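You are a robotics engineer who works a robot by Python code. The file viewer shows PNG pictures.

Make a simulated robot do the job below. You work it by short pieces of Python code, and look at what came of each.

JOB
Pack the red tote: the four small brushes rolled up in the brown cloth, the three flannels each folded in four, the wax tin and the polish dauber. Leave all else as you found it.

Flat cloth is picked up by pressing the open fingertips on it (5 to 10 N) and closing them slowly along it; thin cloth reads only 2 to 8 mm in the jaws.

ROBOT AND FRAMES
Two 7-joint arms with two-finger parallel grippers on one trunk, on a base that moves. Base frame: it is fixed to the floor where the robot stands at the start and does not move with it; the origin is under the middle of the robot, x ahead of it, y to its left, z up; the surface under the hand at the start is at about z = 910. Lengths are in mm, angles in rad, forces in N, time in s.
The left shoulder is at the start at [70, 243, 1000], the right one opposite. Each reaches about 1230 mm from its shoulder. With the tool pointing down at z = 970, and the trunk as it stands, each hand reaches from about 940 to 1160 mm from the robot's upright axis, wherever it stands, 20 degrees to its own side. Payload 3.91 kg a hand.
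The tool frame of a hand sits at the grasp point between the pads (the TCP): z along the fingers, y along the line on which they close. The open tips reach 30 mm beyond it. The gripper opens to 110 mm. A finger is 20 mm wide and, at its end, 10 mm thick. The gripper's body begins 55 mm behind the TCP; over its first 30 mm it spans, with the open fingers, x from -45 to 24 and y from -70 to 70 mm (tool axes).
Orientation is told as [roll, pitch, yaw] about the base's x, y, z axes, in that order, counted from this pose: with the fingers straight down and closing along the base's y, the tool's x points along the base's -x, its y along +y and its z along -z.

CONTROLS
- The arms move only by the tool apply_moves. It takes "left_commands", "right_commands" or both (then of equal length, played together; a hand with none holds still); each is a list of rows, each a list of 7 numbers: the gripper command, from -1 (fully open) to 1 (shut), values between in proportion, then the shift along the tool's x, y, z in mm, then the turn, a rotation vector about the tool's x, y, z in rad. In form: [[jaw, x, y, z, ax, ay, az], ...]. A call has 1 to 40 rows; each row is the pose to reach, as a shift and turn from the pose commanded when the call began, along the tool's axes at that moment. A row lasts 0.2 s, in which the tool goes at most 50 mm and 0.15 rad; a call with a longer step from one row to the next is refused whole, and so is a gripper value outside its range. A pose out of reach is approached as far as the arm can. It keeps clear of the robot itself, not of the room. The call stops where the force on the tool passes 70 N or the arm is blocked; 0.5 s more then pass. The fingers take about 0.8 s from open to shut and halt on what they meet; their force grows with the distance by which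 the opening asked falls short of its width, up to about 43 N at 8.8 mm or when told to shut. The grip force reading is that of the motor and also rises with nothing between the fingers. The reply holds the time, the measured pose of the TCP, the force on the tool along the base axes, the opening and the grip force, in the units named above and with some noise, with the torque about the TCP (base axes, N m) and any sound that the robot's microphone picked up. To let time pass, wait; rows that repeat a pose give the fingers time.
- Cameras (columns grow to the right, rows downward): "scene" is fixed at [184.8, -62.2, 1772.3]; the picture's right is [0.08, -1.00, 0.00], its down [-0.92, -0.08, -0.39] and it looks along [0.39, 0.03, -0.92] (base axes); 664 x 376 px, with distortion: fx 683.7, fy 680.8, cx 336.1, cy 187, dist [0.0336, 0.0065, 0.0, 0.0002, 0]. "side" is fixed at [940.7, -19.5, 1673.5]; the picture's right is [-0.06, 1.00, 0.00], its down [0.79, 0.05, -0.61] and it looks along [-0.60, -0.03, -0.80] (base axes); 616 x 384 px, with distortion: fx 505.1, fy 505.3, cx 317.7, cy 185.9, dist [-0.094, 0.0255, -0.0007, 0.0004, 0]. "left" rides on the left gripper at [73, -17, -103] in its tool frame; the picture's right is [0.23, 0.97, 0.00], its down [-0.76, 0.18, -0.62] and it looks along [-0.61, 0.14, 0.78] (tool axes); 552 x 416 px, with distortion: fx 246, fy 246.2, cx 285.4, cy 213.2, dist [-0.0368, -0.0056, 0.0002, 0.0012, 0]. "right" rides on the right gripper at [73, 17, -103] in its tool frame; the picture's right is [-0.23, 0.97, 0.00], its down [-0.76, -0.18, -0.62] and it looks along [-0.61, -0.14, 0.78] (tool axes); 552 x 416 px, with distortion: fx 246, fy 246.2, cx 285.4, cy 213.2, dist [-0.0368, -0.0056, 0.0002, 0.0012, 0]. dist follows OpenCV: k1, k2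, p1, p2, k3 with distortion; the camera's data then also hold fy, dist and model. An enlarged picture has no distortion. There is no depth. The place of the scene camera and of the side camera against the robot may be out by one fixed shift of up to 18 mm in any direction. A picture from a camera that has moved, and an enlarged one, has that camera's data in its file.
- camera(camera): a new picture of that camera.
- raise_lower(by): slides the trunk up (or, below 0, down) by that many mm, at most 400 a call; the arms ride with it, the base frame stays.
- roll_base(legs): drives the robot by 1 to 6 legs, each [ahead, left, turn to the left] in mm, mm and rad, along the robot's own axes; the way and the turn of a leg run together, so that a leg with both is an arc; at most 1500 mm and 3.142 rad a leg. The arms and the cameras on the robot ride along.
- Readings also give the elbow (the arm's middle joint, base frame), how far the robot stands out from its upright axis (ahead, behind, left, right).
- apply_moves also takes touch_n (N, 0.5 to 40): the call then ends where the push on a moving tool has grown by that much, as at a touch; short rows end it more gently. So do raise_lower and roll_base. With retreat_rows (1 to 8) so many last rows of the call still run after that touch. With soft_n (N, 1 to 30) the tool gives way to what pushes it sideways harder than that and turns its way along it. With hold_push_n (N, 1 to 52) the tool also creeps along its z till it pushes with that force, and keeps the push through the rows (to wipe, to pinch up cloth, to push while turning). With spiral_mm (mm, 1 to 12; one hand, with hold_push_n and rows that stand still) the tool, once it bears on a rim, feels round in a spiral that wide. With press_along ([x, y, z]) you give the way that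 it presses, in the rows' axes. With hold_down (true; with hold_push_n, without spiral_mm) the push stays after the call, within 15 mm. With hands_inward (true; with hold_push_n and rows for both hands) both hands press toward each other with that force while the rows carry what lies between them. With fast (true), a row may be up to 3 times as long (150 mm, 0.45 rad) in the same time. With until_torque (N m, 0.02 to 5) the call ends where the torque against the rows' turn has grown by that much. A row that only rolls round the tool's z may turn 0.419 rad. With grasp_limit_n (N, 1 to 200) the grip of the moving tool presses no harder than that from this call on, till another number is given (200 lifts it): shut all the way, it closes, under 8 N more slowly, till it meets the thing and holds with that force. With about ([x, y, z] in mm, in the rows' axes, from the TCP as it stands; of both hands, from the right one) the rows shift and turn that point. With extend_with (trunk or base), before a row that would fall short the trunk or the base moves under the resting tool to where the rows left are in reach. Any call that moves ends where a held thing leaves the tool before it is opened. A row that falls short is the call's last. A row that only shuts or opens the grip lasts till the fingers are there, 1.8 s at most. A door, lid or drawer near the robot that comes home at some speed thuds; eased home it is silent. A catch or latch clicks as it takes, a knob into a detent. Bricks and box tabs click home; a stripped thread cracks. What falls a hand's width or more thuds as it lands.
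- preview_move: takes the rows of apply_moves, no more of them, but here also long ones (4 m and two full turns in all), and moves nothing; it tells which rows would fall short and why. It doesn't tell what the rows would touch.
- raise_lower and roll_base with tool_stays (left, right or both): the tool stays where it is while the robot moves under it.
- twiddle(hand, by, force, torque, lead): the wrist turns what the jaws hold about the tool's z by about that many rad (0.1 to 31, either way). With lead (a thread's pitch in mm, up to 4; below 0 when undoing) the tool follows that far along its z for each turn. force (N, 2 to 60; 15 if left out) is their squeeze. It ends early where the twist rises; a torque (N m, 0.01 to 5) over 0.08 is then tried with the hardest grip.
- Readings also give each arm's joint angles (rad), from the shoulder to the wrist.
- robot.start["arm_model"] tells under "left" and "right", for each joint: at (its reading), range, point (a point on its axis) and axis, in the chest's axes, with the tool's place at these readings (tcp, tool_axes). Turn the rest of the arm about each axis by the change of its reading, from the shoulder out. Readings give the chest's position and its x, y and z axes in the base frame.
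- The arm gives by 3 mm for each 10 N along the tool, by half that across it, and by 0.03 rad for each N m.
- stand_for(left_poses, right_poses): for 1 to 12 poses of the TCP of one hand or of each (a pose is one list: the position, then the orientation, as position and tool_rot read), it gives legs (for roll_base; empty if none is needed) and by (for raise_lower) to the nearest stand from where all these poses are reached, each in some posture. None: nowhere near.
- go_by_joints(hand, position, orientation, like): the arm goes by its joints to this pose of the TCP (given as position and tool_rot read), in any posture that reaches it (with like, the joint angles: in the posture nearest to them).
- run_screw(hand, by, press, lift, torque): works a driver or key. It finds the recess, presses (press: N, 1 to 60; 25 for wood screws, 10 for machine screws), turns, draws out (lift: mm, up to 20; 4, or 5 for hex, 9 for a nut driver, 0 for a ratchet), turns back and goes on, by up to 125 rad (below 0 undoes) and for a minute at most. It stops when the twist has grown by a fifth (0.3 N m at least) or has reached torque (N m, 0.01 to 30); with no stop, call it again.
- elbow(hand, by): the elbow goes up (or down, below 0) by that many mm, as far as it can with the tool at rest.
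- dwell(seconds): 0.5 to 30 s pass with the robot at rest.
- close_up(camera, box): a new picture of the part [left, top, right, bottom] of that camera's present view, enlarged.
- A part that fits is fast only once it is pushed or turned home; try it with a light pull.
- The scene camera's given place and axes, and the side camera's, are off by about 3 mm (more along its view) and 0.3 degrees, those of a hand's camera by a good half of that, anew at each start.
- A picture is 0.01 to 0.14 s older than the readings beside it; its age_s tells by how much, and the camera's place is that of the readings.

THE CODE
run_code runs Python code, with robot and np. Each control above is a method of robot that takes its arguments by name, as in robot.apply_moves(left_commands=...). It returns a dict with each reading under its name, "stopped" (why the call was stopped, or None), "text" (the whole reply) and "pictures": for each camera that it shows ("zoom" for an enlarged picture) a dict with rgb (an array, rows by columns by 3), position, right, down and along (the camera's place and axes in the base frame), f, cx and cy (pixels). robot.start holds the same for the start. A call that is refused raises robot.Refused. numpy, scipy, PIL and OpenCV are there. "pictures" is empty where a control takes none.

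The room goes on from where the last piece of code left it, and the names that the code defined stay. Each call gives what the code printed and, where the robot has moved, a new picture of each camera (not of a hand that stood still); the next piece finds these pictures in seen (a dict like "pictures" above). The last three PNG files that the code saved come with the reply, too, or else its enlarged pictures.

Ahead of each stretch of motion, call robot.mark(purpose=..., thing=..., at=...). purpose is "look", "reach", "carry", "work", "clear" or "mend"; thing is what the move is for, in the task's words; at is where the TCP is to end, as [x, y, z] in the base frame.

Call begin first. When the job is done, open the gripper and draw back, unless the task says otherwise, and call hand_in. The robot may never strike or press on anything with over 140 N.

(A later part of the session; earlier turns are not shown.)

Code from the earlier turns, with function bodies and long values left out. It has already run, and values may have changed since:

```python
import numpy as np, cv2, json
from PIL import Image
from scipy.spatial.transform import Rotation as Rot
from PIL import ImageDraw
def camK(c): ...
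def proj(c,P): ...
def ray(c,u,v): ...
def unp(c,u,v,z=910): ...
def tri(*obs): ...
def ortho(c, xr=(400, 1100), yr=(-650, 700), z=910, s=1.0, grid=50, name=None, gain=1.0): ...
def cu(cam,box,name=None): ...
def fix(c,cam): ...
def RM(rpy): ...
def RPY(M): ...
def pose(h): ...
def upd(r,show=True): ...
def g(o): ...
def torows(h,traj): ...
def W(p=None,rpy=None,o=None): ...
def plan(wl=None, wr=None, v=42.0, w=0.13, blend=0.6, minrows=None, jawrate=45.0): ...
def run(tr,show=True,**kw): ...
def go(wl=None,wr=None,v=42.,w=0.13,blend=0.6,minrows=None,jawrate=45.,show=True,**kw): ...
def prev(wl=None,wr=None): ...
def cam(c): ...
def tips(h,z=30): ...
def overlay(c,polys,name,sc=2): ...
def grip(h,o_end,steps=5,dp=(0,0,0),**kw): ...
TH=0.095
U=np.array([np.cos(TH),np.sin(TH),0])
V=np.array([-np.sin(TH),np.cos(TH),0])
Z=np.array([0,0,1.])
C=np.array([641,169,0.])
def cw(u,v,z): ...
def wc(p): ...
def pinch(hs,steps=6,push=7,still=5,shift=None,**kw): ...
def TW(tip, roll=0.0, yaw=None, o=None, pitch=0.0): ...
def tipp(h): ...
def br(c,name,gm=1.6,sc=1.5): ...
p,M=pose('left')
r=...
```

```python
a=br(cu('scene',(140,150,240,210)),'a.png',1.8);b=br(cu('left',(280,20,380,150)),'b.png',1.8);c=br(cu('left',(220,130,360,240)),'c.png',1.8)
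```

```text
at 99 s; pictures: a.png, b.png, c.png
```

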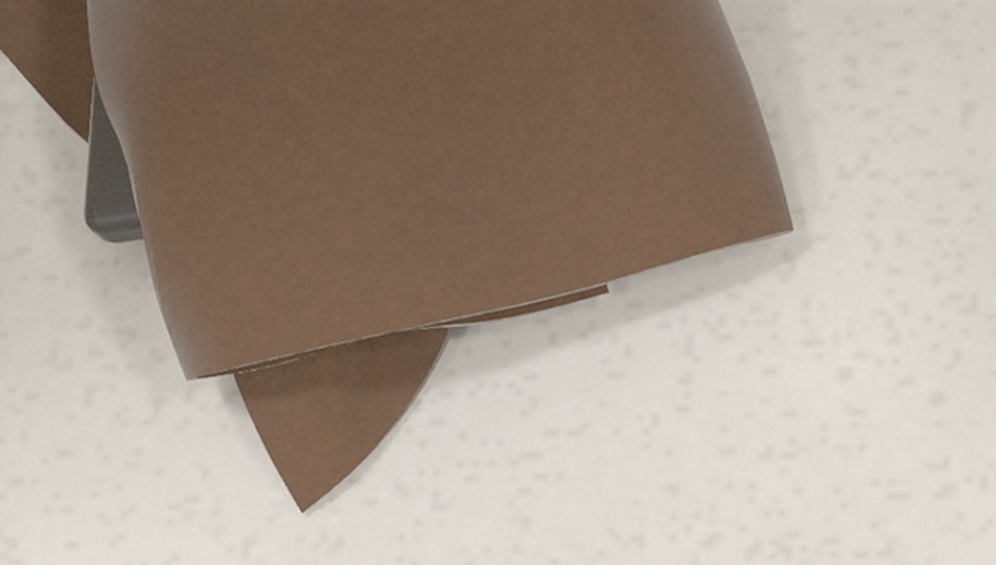

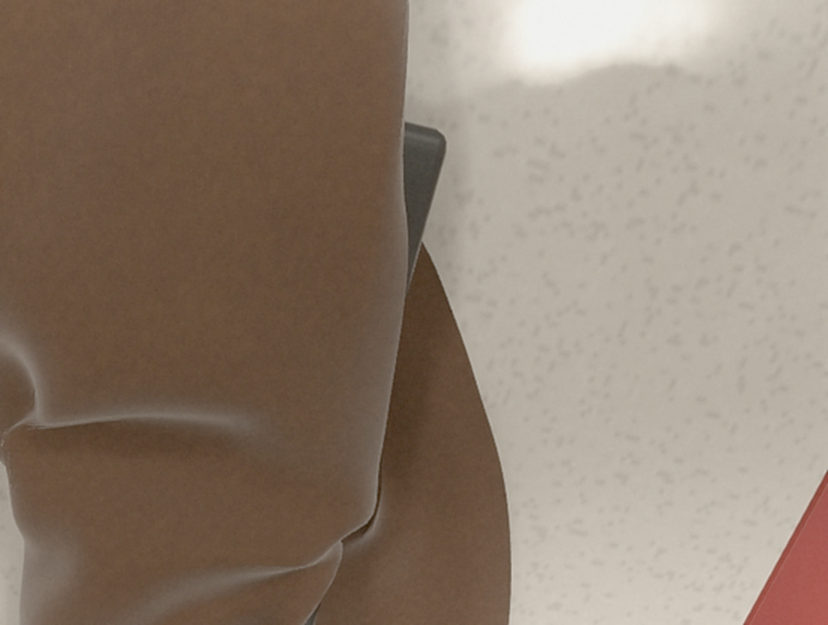

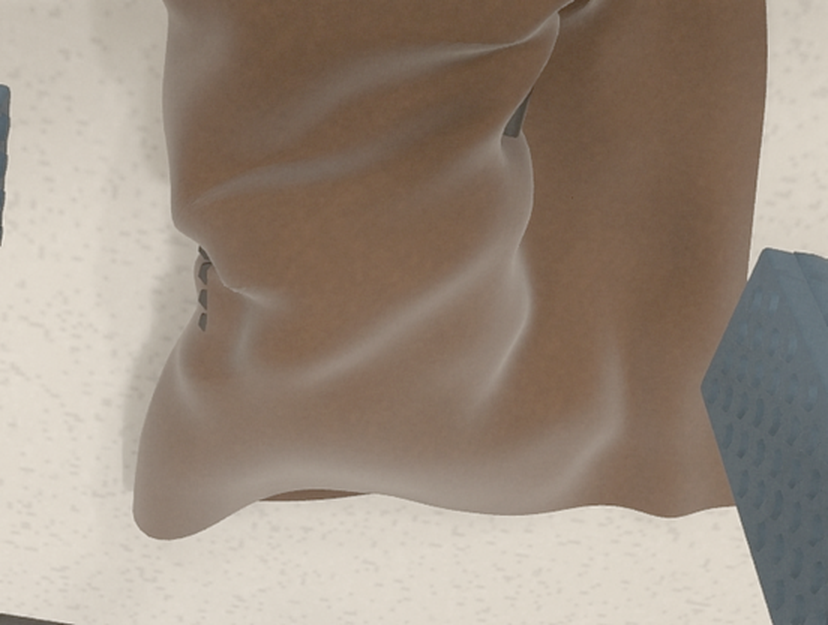

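```python
def orthoL(c,ur=(-170,170),vr=(-170,190),z=912,s=2.5,grid=20,name='a.png',gain=1.5):
    us=np.arange(ur[1],ur[0],-1/s); vs=np.arange(vr[1],vr[0],-1/s)
    VV,UU=np.meshgrid(vs,us); P=C+UU[...,None]*U+VV[...,None]*V+z*Z
    uv=proj(c,P).astype(np.float32)
    im=cv2.remap(np.ascontiguousarray(c['rgb']),uv[...,0],uv[...,1],cv2.INTER_CUBIC)
    im=np.clip(255*(im/255.)**(1/gain),0,255).astype(np.uint8); raw=im.copy()
    I=Image.fromarray(im);D=ImageDraw.Draw(I,'RGBA')
    for x in range(int(np.ceil(ur[0]/grid))*grid,ur[1]+1,grid):
        r=(ur[1]-x)*s; D.line([(0,r),(I.width,r)],fill=(0,255,255,110 if x%100==0 else 45)); D.text((2,r+1),str(x),fill=(0,0,255,255))
    for y in range(int(np.ceil(vr[0]/grid))*grid,vr[1]+1,grid):
        q=(vr[1]-y)*s; D.line([(q,0),(q,I.height)],fill=(0,255,255,110 if y%100==0 else 45)); D.text((q+2,2),str(y),fill=(0,0,255,255))
    if name: I.save(name)
    return I
cl=cam('left'); orthoL(cl,vr=(-60,190),name='a.png'); orthoL(fix(cu('scene',(50,20,270,230)),'scene'),vr=(-60,190),name='b.png');
```

```text
at 99 s; pictures: a.png, b.png
```

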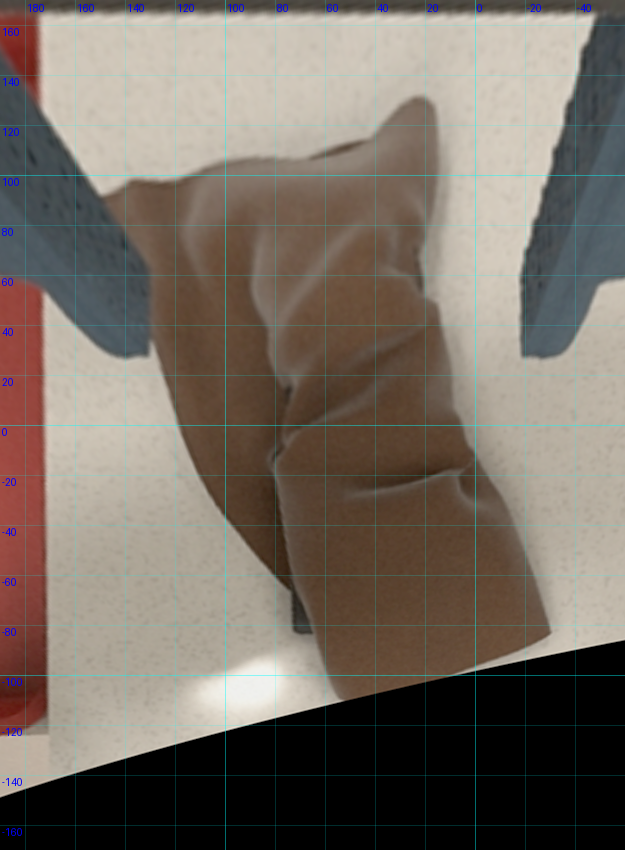

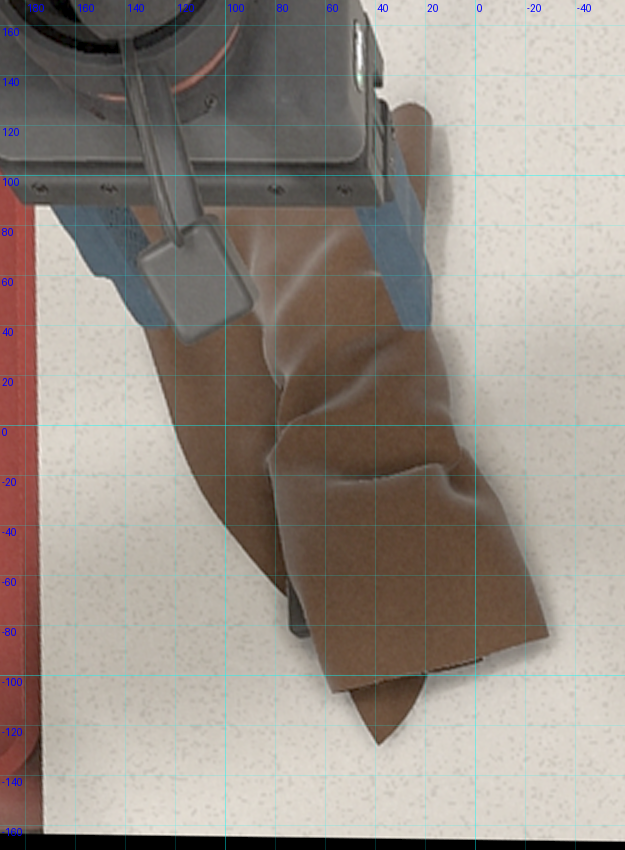

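```python
robot.mark(purpose='mend',thing='loose end of the brown cloth',at=list(cw(38,110,941)))
r=go([W(cw(30,104,975),(0,0,TH+0.2),28),W(cw(38,110,944.5))],v=[35,14],blend=0.5)
r=pinch(['left'],steps=6,still=4,push=8)
if r['left_opening']>1.4:
    r=go([TW(cw(34,112,945),0,TH+0.2),TW(cw(22,95,985),0.15,TH+0.1)],v=12,blend=0.4)
zl=br(cu('left',(120,0,450,260)),'a.png');b=br(cu('scene',(50,20,270,230)),'b.png');c=br(cu('side',(400,230,570,384)),'c.png')
```

```text
t=101.1 stop=None
 left: [668.2, 282.6, 944.4] rot [-0.005, 0.0, 0.293] F [0.1, 0.1, 0.3] open 28.0 grip 0.0
 right: [699.3, -289.3, 1074.1] rot [0.0, -0.004, 0.098] F [0.2, -0.1, 0.1] open 60.5 grip 0.0
t=106.2 stop=None
 left: [668.7, 281.9, 941.2] rot [-0.002, 0.0, 0.293] F [-0.1, 1.3, 9.4] open 2.0 grip 43.2
 right: [699.2, -289.7, 1074.1] rot [0.0, -0.004, 0.098] F [0.1, -0.2, 0.0] open 60.5 grip 0.1
t=108.3 stop=None
 left: [654.5, 261.2, 1012.1] rot [0.148, 0.002, 0.202] F [0.1, 0.0, -0.6] open 2.0 grip 43.0
 right: [699.3, -289.7, 1074.0] rot [0.0, -0.004, 0.098] F [-0.1, -0.1, -0.2] open 60.5 grip 0.0
at 110 s; pictures: scene, left, side, a.png, b.png, c.png
```

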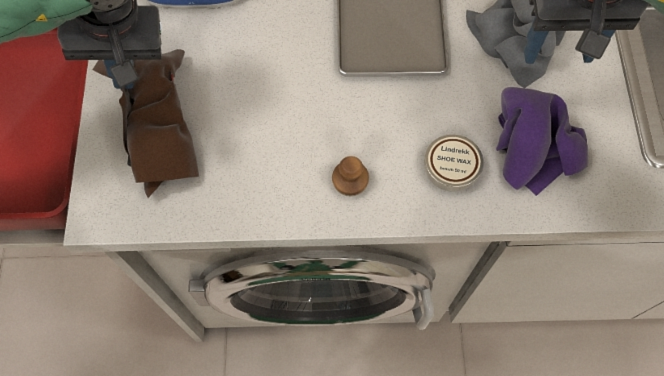

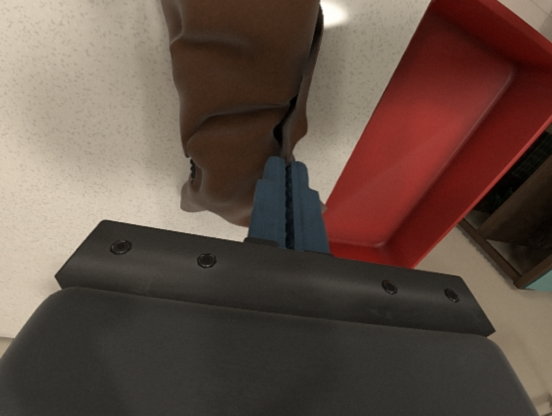

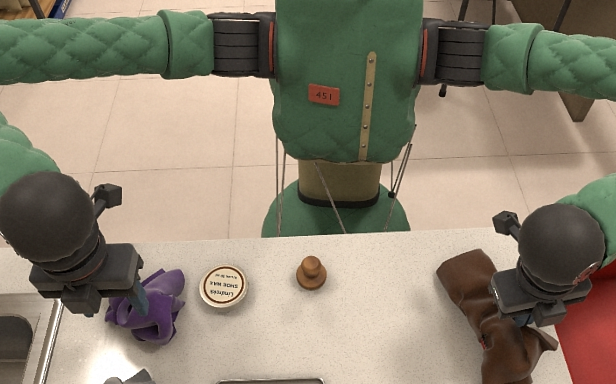

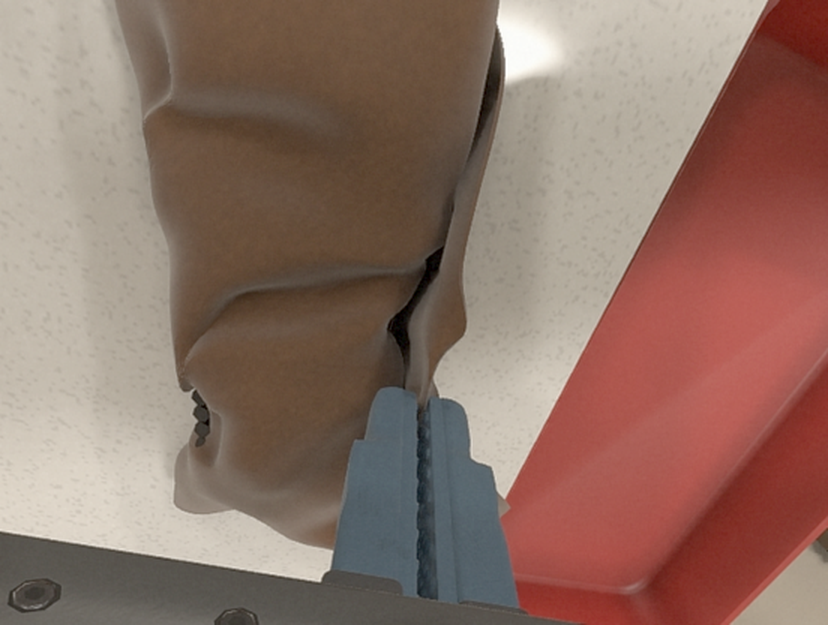

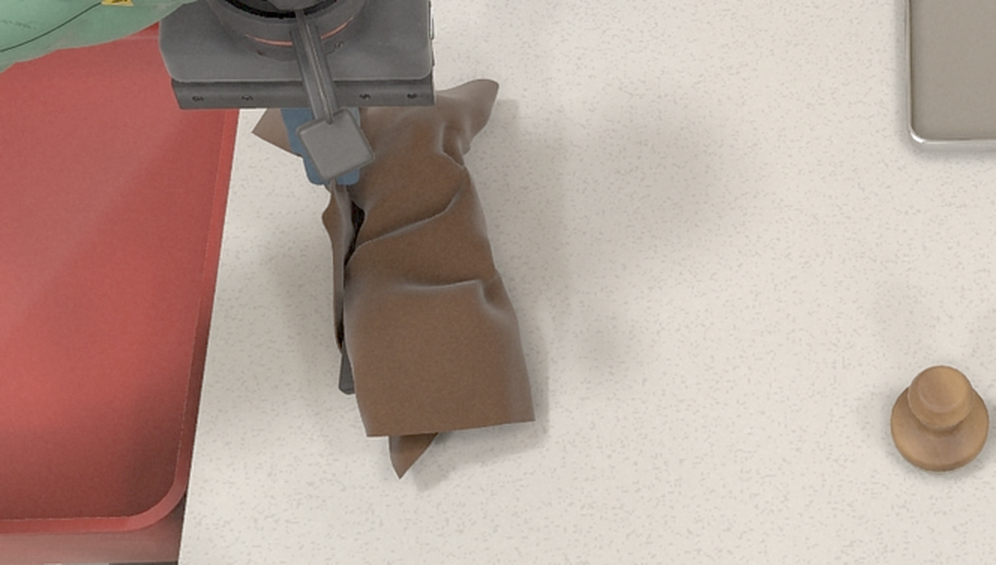

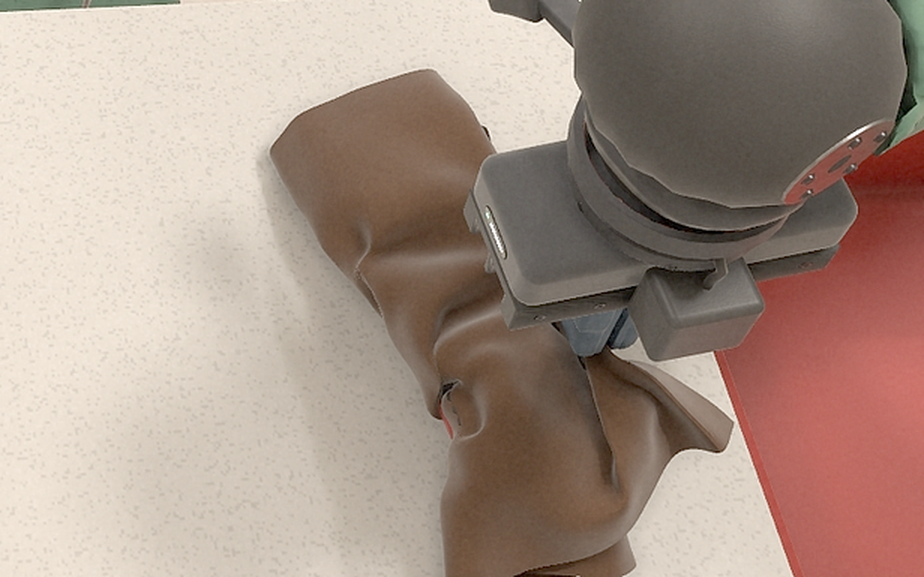

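```python
r=go([TW(cw(18,70,1012),0.2,TH),TW(cw(15,30,1018),0.25),TW(cw(15,-15,1000),0.3),TW(cw(15,-45,968),0.3)],v=14,blend=0.5)
zl=br(cu('left',(150,0,480,260)),'a.png');b=br(cu('scene',(100,20,320,230)),'b.png');c=br(cu('side',(370,230,540,384)),'c.png')
```

```text
t=116.4 stop=None
 left: [660.6, 116.7, 996.5] rot [0.298, 0.002, 0.094] F [0.4, 0.0, -0.9] open 2.0 grip 42.9
 right: [699.5, -289.9, 1073.9] rot [0.002, -0.004, 0.098] F [0.1, 0.1, 0.2] open 60.5 grip 0.0
at 118 s; pictures: scene, left, side, a.png, b.png, c.png
```

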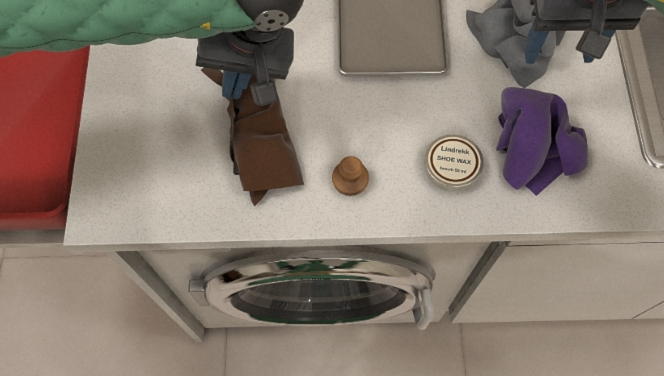

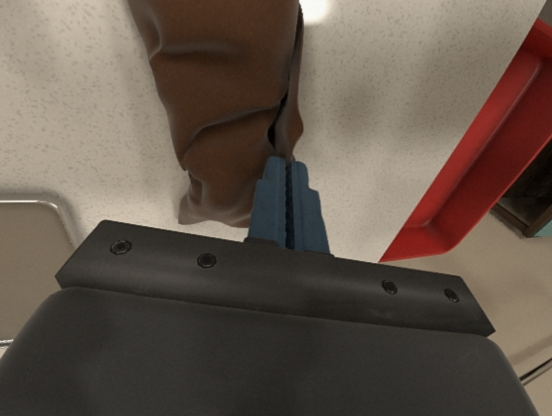

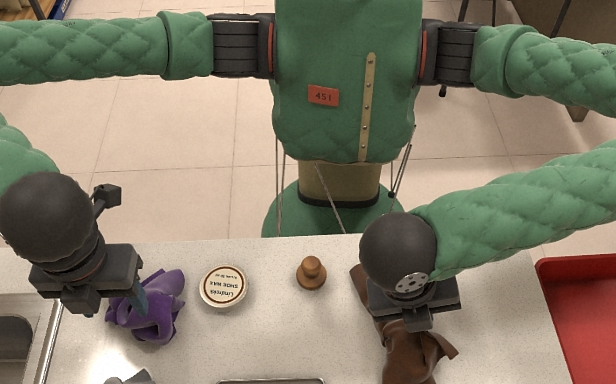

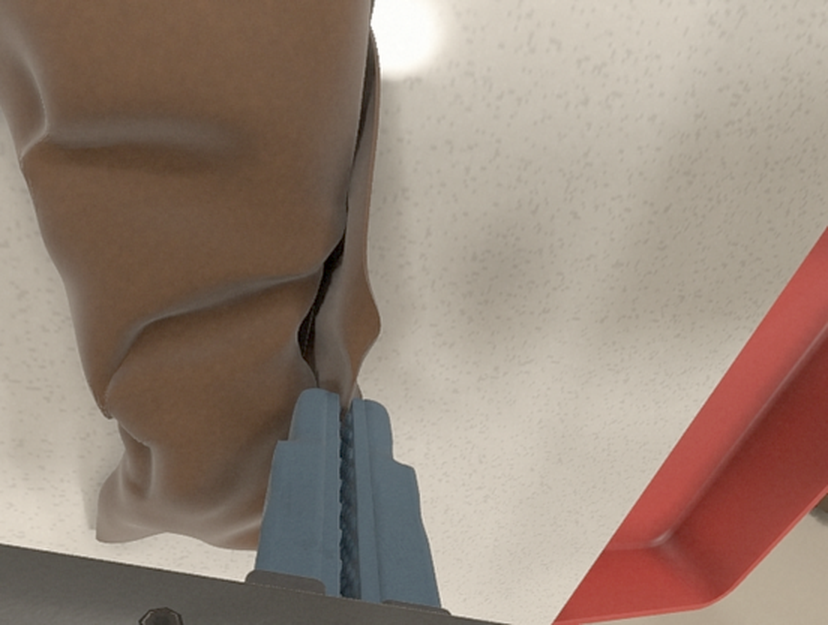

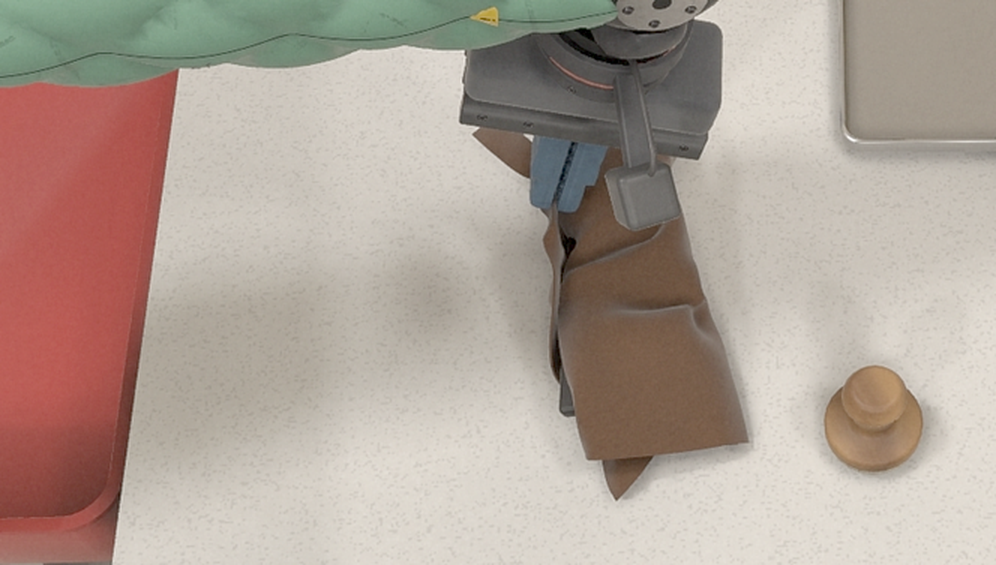

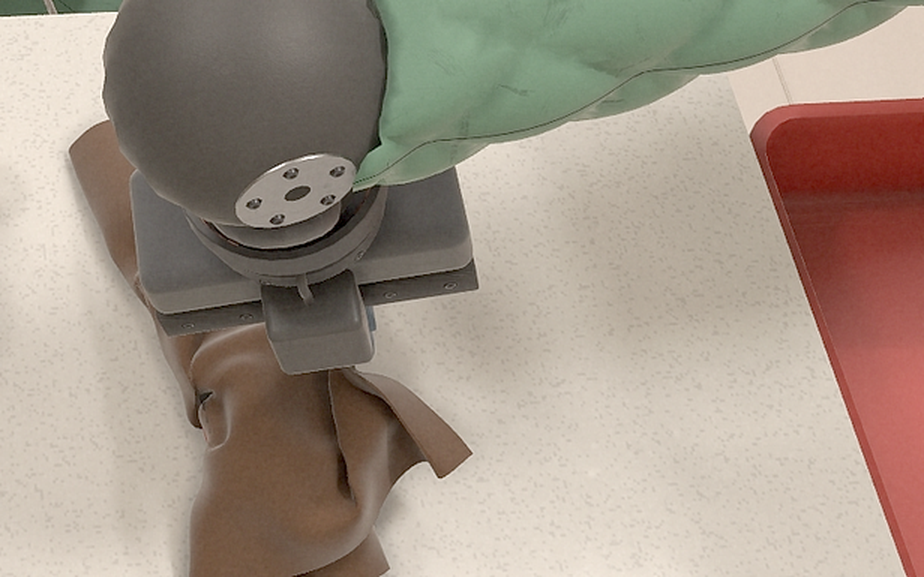

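```python
def RA(axis,a): return Rot.from_rotvec(np.array(axis,float)*a).as_matrix()
def TM(tip,M,o=None): return (np.array(tip,float)-30*M[:,2],M,o)
My=RM((0,0,TH+np.pi/2))
wl=[TM(cw(5,-10,1015),RM((0.2,0,TH+0.3))),TM(cw(-20,40,1030),RA(U,-0.3)@RM((0,0,TH+1.2))),TM(cw(-30,70,1035),RA(U,-0.8)@My),TM(cw(-30,80,1025),RA(U,-1.35)@My)]
q=robot.preview_move(left_commands=torows('left',[(a[0],a[1],0) for a in wl]));print(q['text'])
if 'every row is in reach' in q['text']:
    r=go(wl,v=25,w=0.13)
    zl=br(cam('left'),'a.png');b=br(cu('scene',(60,0,320,230)),'b.png');c=br(cu('side',(370,200,600,384)),'c.png')
```

```text
every row is in reach
t=125.6 stop=None
 left: [600.8, 275.1, 1031.4] rot [0.019, 1.344, 1.677] F [0.3, 0.2, -0.1] open 1.9 grip 43.0
 right: [699.5, -287.9, 1074.4] rot [0.0, -0.004, 0.098] F [0.3, -0.4, -0.1] open 60.5 grip 0.0
at 127 s; pictures: scene, left, side, a.png, b.png, c.png
```

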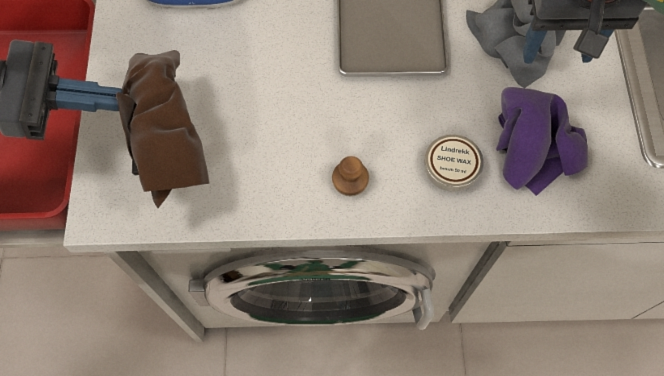

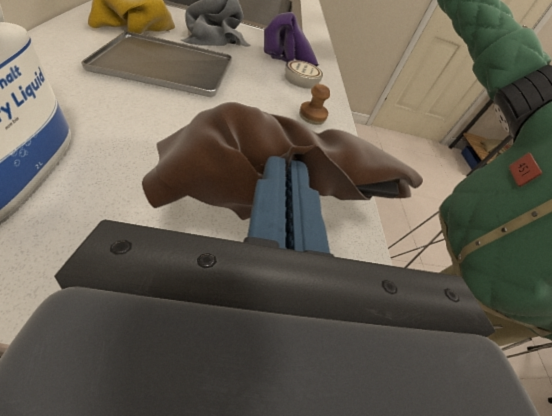

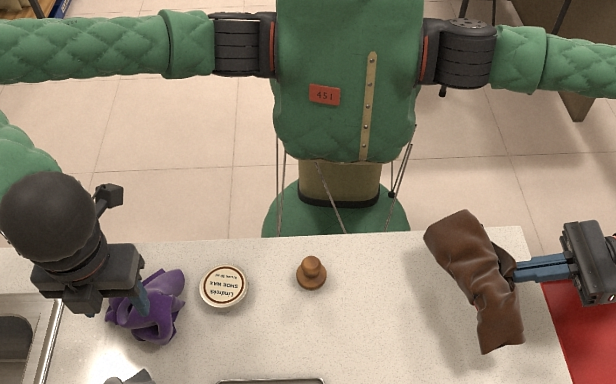

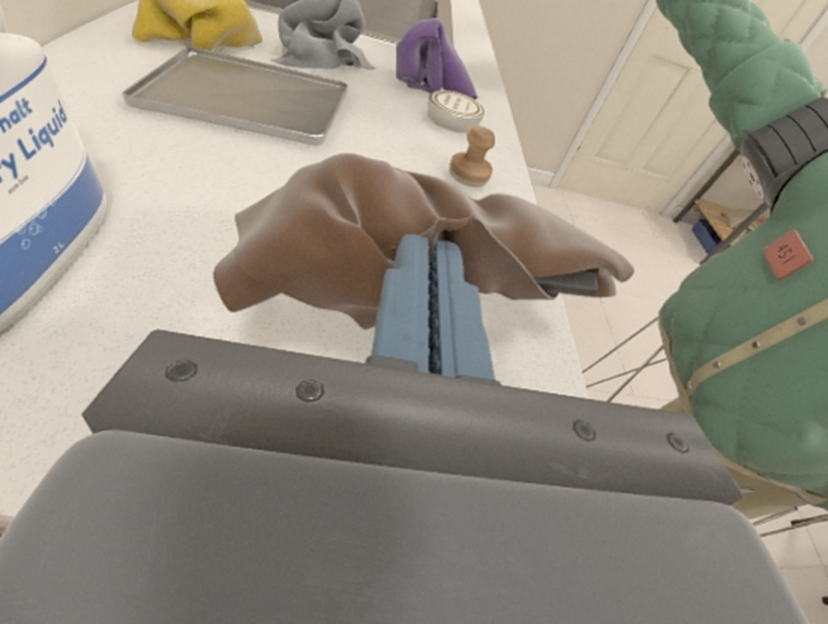

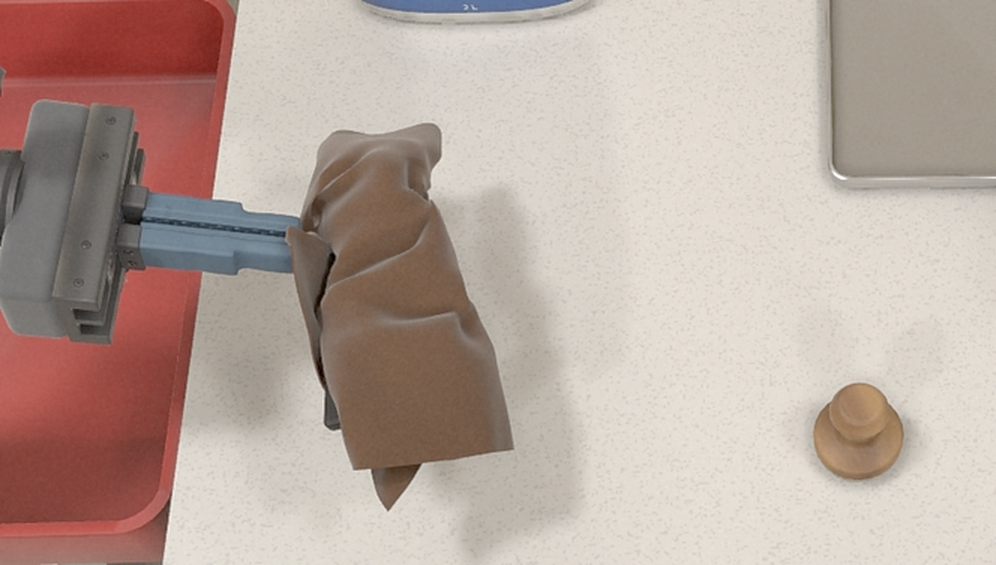

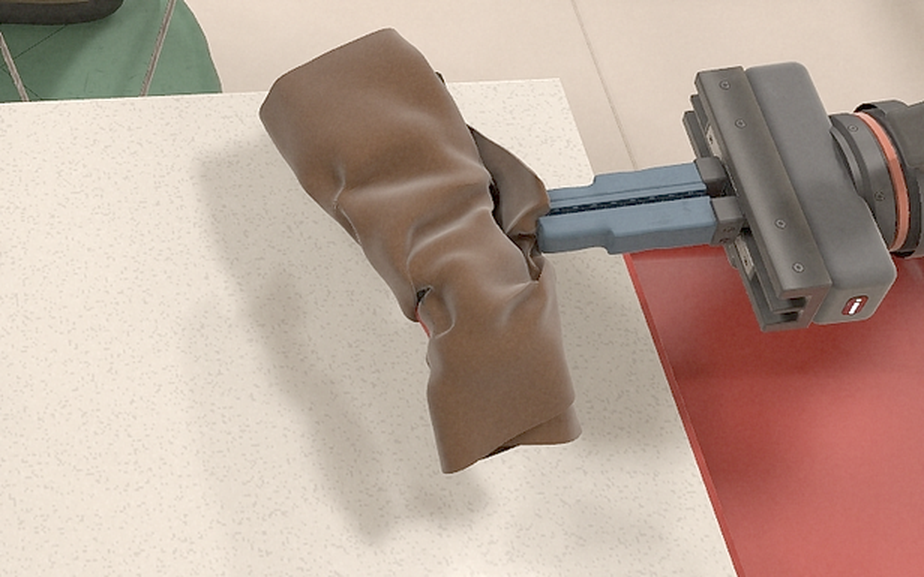

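```python
a=br(cu('left',(310,130,440,230)),'a.png',1.8);b=br(cu('left',(130,90,300,230)),'b.png',1.8);c=br(cu('side',(470,305,540,360)),'c.png',1.8)
```

```text
at 131 s; pictures: a.png, b.png, c.png
```

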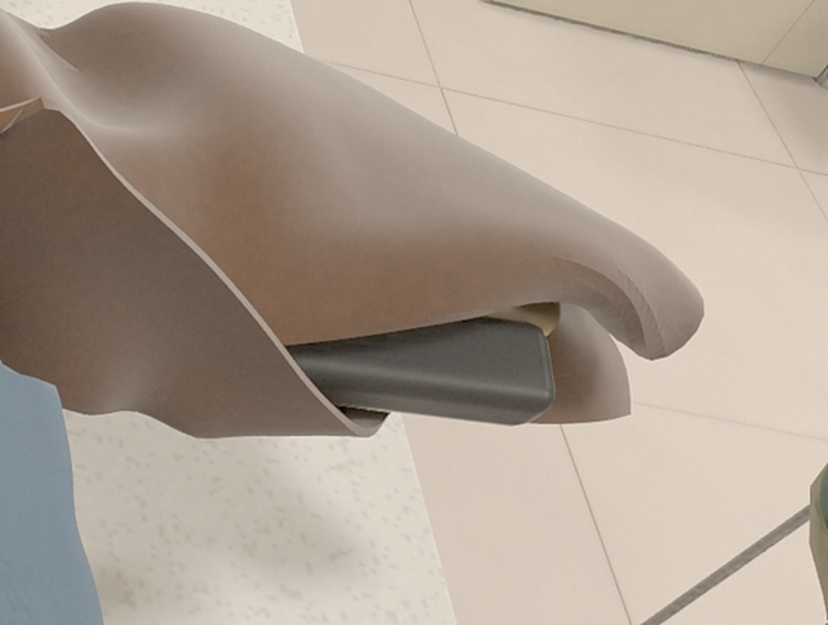

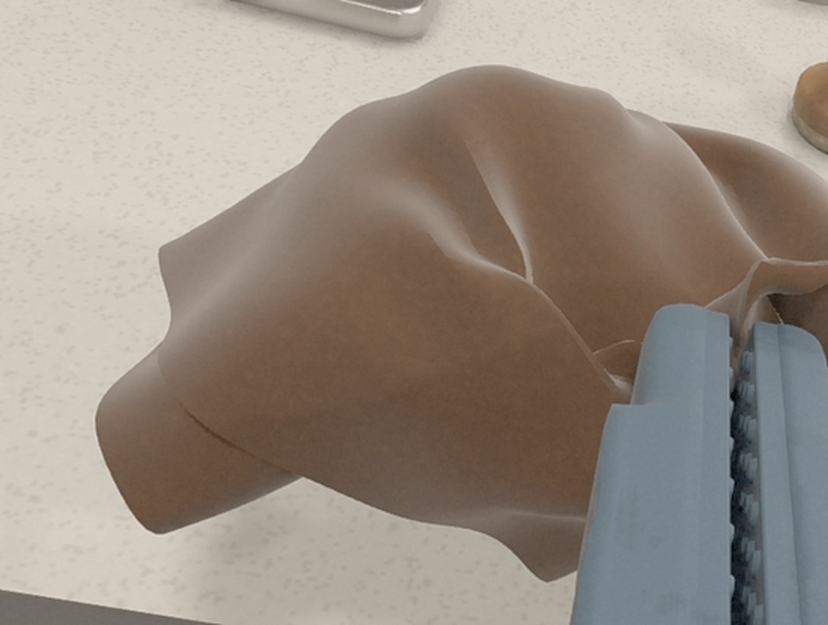

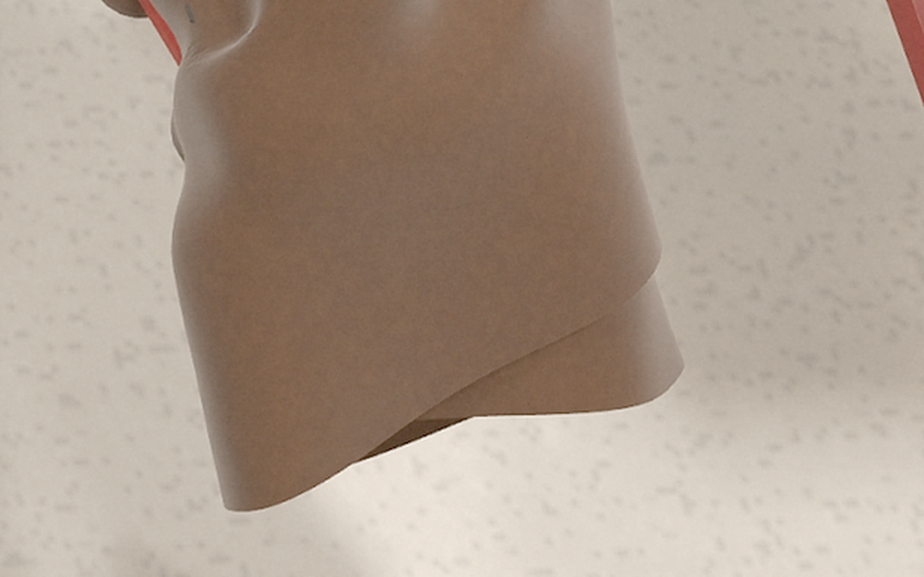

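```python
zs=fix(cu('scene',(60,0,320,230)),'scene'); zd=fix(cu('side',(370,200,600,384)),'side'); cl=cam('left')
def T3(*o): P,res=tri(*o); return wc(P),res
k=1.5
print('near right corner',T3((zs,513/k,448/k),(zd,260/k,108/k),(cl,422,181)))
print('near left corner',T3((zs,354/k,469/k),(zd,395/k,29/k)))
print('black end',T3((zs,330/k,427/k),(zd,440/k,76/k),(cl,398,187)))
print('far right corner',T3((zs,438/k,126/k),(zd,443/k,472/k),(cl,158,145)))
print('tip',wc(tipp('left')))
br(zs,'a.png');br(zd,'b.png');
```

```text
near right corner (array([-146.5,  -14.9,  981.2]), array([22.7, 20.5, 39.9]))
near left corner (array([-151.5,   43. , 1014. ]), array([0.3, 0.3]))
black end (array([-123.8,   58.5, 1011.1]), array([3.1, 2.3, 3.2]))
far right corner (array([ 71.5,  25.8, 979.4]), array([0.9, 2.1, 1.4]))
tip [ -30.2   80.2 1024.7]
at 135 s; pictures: a.png, b.png
```

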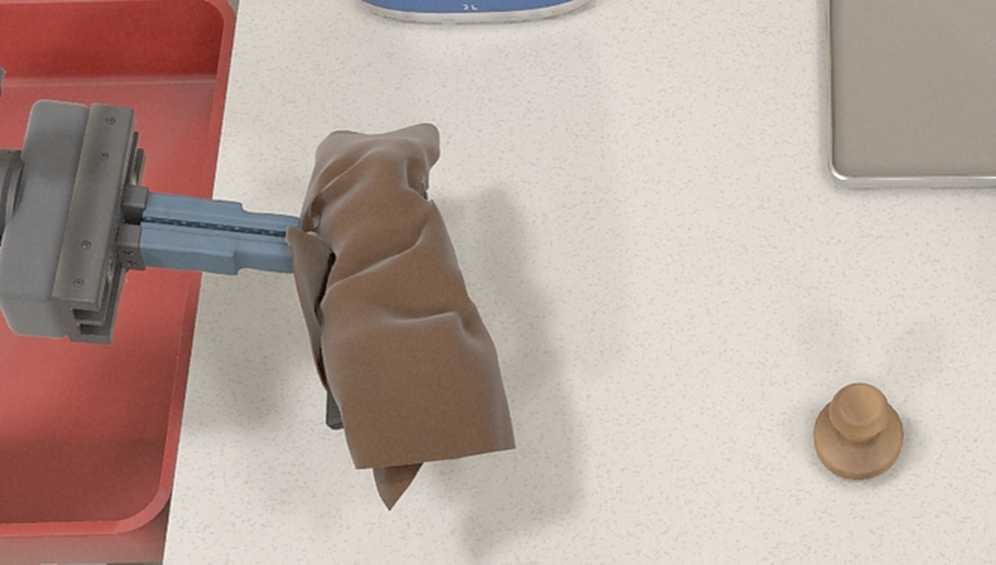

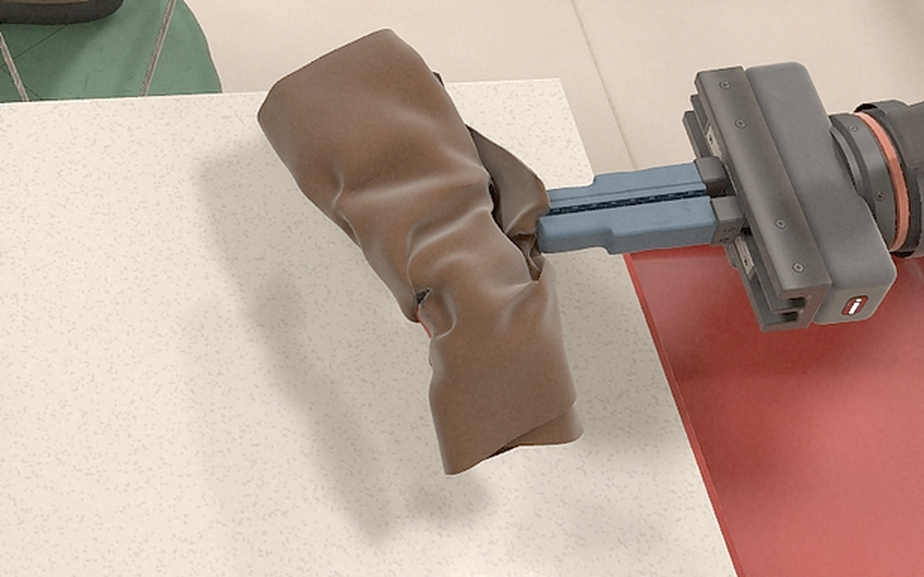

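```python
wl=[TM(cw(-28,85,1020),RA(U,-0.8)@RM((0,0,TH+1.3))),TM(cw(-20,95,985),RA(U,-0.3)@RM((0,0,TH+0.6))),TM(cw(-12,102,950),RM((-0.1,0,TH+0.15))),TM(cw(-10,112,924),RM((-0.1,0,TH+0.1)))]
r=go(wl,v=[25,25,20,10],w=0.13)
p,M=pose('left')
r=go([W(p+[0,0,3],None,36),W(cw(-25,125,1000),(0,0,TH)),W(cw(-60,190,1030))],v=[10,25,35],minrows=[3,1,1],blend=0.4)
zl=br(cam('left'),'a.png');zs=br(cu('scene',(60,40,280,250)),'b.png');zd=br(cu('side',(400,230,570,384)),'c.png')
```

```text
t=142.8 stop=None
 left: [620.3, 282.0, 954.8] rot [-0.105, 0.0, 0.204] F [-0.2, 0.0, 0.4] open 1.9 grip 43.3
 right: [699.5, -288.7, 1074.3] rot [0.0, -0.004, 0.098] F [0.2, -0.1, -0.4] open 60.5 grip 0.0
t=145.3 stop=None
 left: [563.4, 352.7, 1029.6] rot [0.0, -0.002, 0.091] F [-0.1, 0.3, 0.1] open 35.9 grip 0.0
 right: [699.8, -288.6, 1074.0] rot [0.0, -0.004, 0.098] F [0.2, 0.2, -0.1] open 60.5 grip 0.2
at 146 s; pictures: scene, left, side, a.png, b.png, c.png
```

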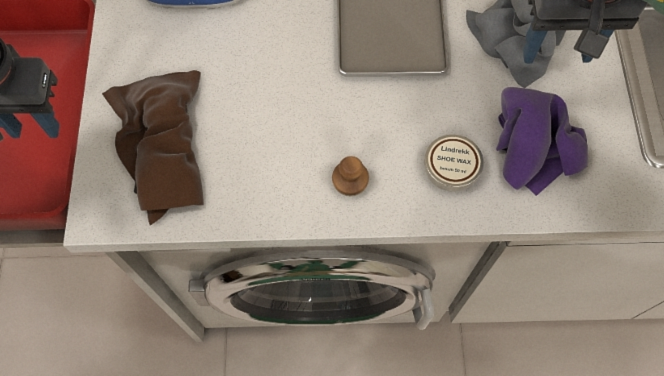

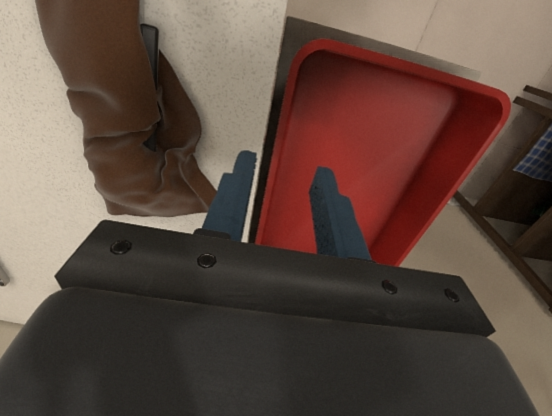

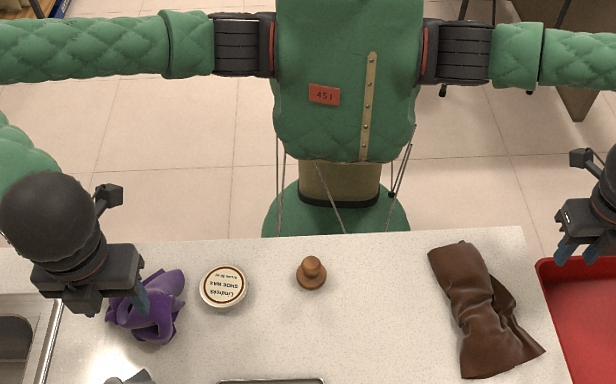

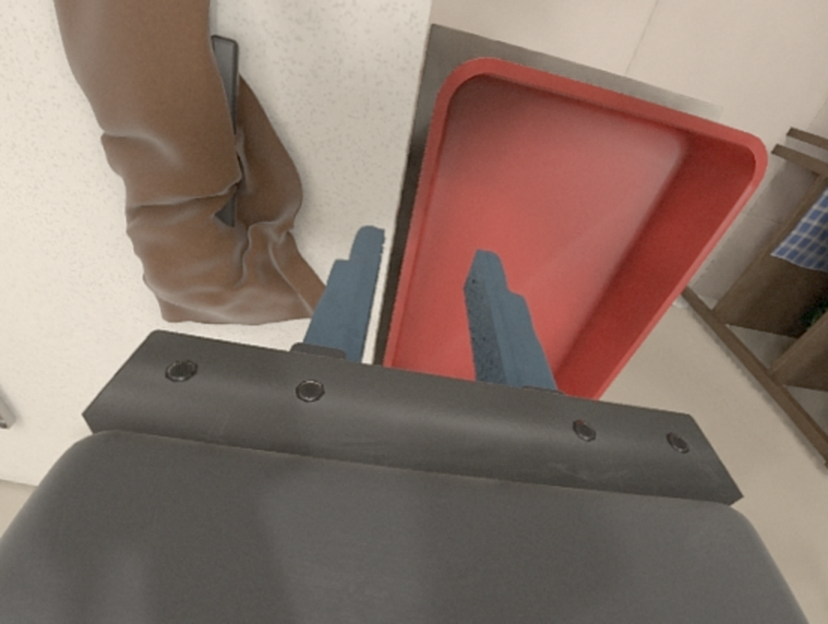

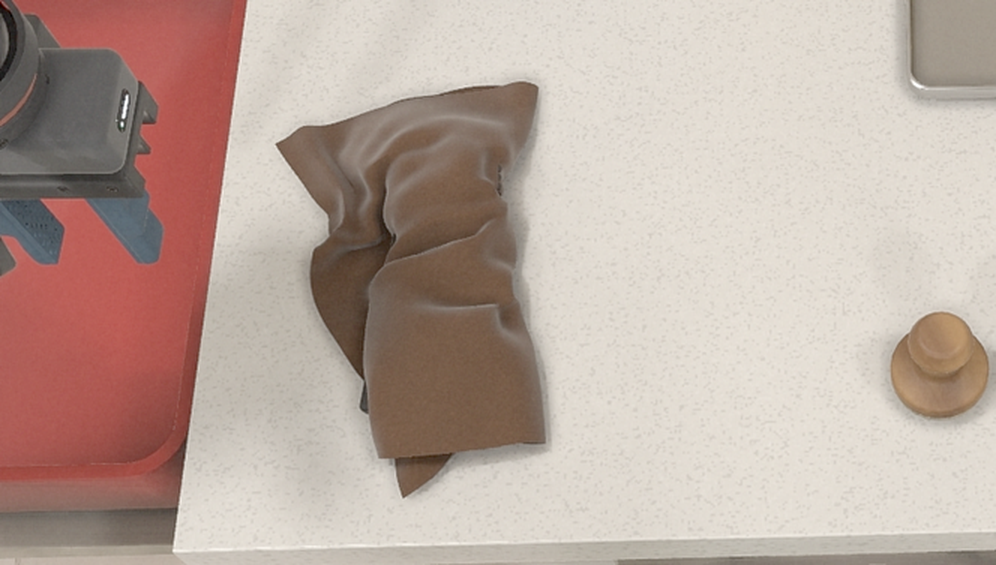

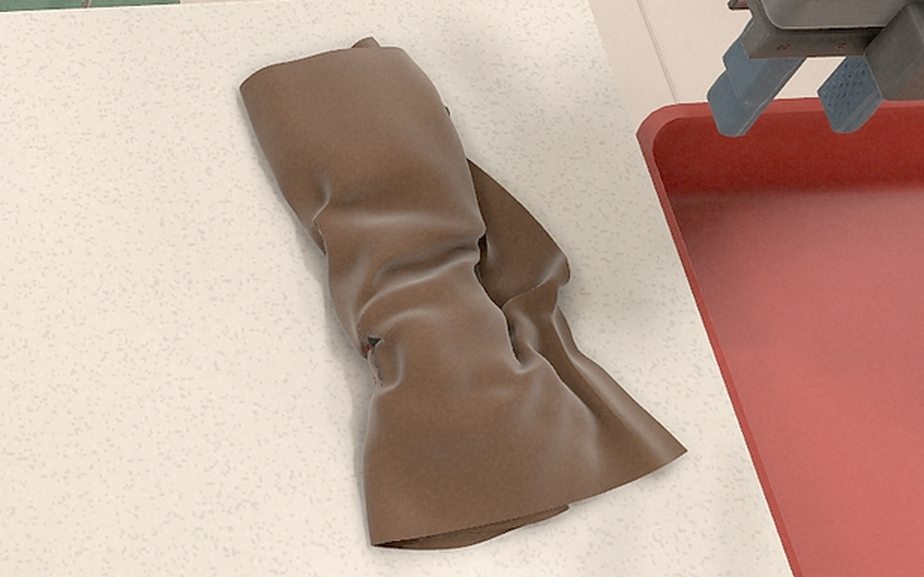

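```python
orthoL(fix(zs,'scene'),ur=(-190,120),vr=(-60,190),z=915,name='b.png')
r=go(wr=[W((640,-120,1060),(0,0,TH),50),W(cw(-105,-10,1010),o=38),W(cw(-122,6,985))],v=[45,45,30])
cr=cam('right'); orthoL(cr,ur=(-190,120),vr=(-60,190),z=915,name='a.png');
```

```text
t=149.7 stop=None
 left: [563.3, 353.4, 1029.2] rot [0.002, 0.0, 0.092] F [-0.3, 0.0, 0.4] open 35.9 grip 0.0
 right: [520.5, 163.3, 985.9] rot [0.005, 0.009, 0.094] F [0.0, -0.3, -0.3] open 38.5 grip 0.1
at 150 s; pictures: scene, right, side, b.png, a.png
```

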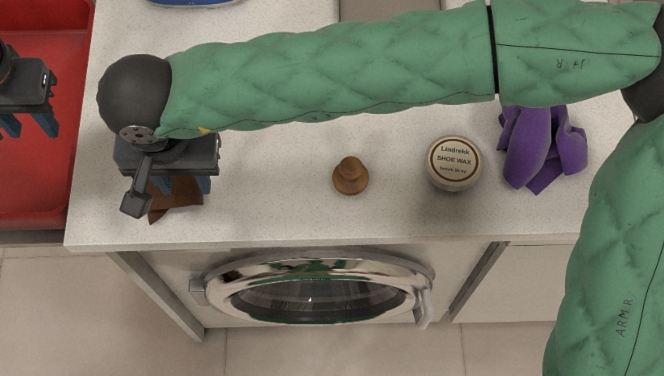

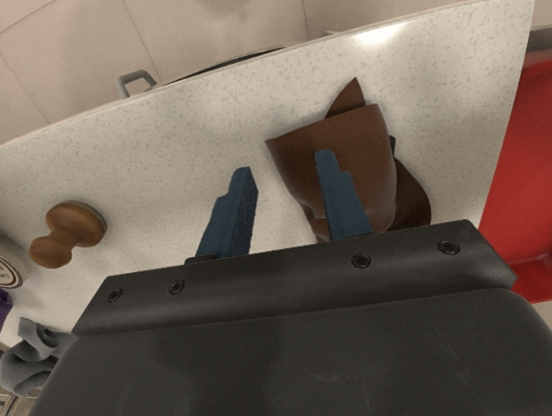

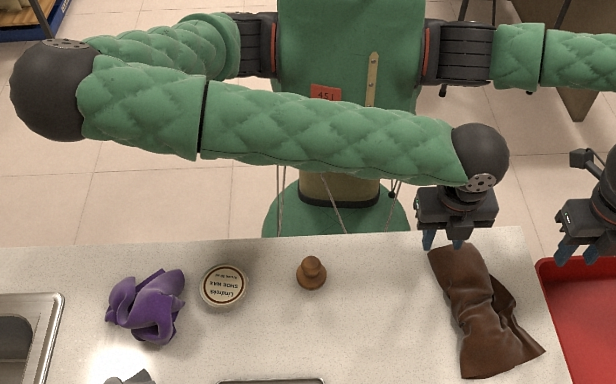

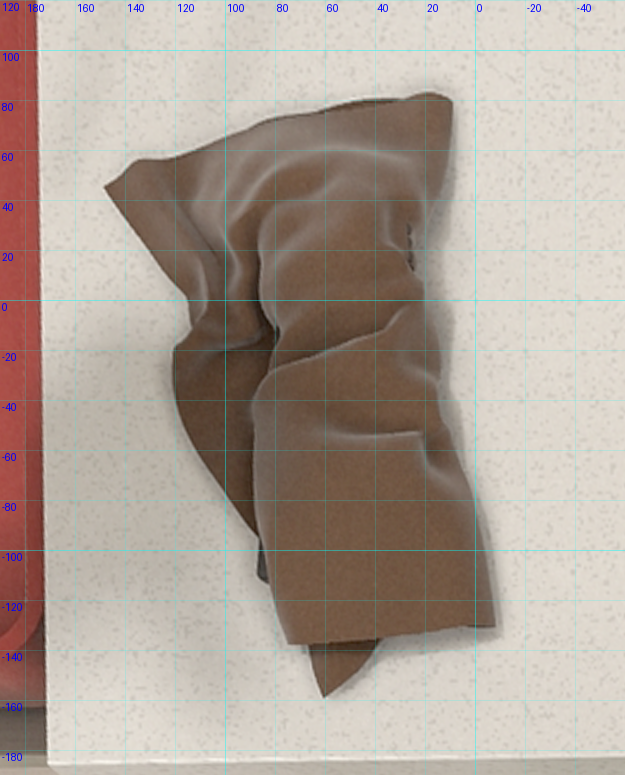

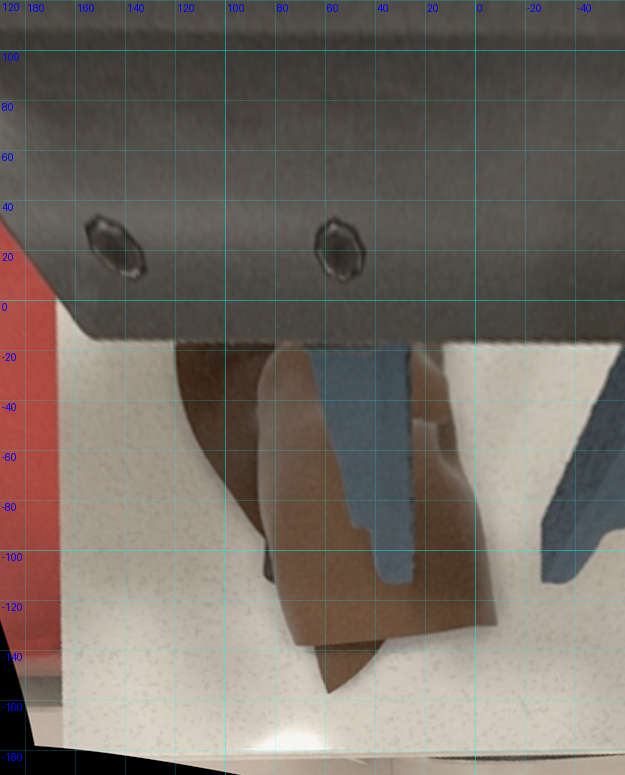

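```python
r=go(wr=[W(cw(-120,2,960),(0,0,TH),30),W(cw(-120,2,946))],v=[18,8],blend=0.4)
r=pinch(['right'],steps=6,still=5,push=7)
if r['right_opening']>1.4:
    r=go(wr=[TW(cw(-112,4,945)),TW(cw(-75,15,985)),TW(cw(-30,25,1000),pitch=0.2)],v=12,blend=0.5)
zl=br(cam('left'),'a.png');zs=br(cu('scene',(60,40,280,250)),'b.png');zd=br(cam('right'),'c.png')
```

```text
t=151.2 stop=None
 left: [563.4, 353.5, 1028.8] rot [0.0, 0.0, 0.092] F [-0.5, 0.0, 0.5] open 35.9 grip 0.0
 right: [521.2, 159.5, 950.8] rot [0.005, -0.007, 0.096] F [-1.5, -0.2, 12.6] open 30.5 grip 0.2
t=155.1 stop=None
 left: [563.2, 353.2, 1029.2] rot [0.002, 0.0, 0.092] F [-0.5, 0.1, 0.3] open 35.9 grip 0.1
 right: [521.2, 159.5, 943.3] rot [-0.003, -0.005, 0.094] F [-0.2, 0.1, 6.3] open 2.0 grip 43.1
t=158.2 stop=None
 left: [563.5, 353.3, 1029.1] rot [0.002, 0.0, 0.092] F [-0.3, 0.0, 0.5] open 35.9 grip 0.1
 right: [614.7, 191.6, 1026.4] rot [-0.003, 0.199, 0.096] F [-0.4, 0.2, -0.6] open 2.0 grip 43.3
at 159 s; pictures: scene, right, side, a.png, b.png, c.png
```

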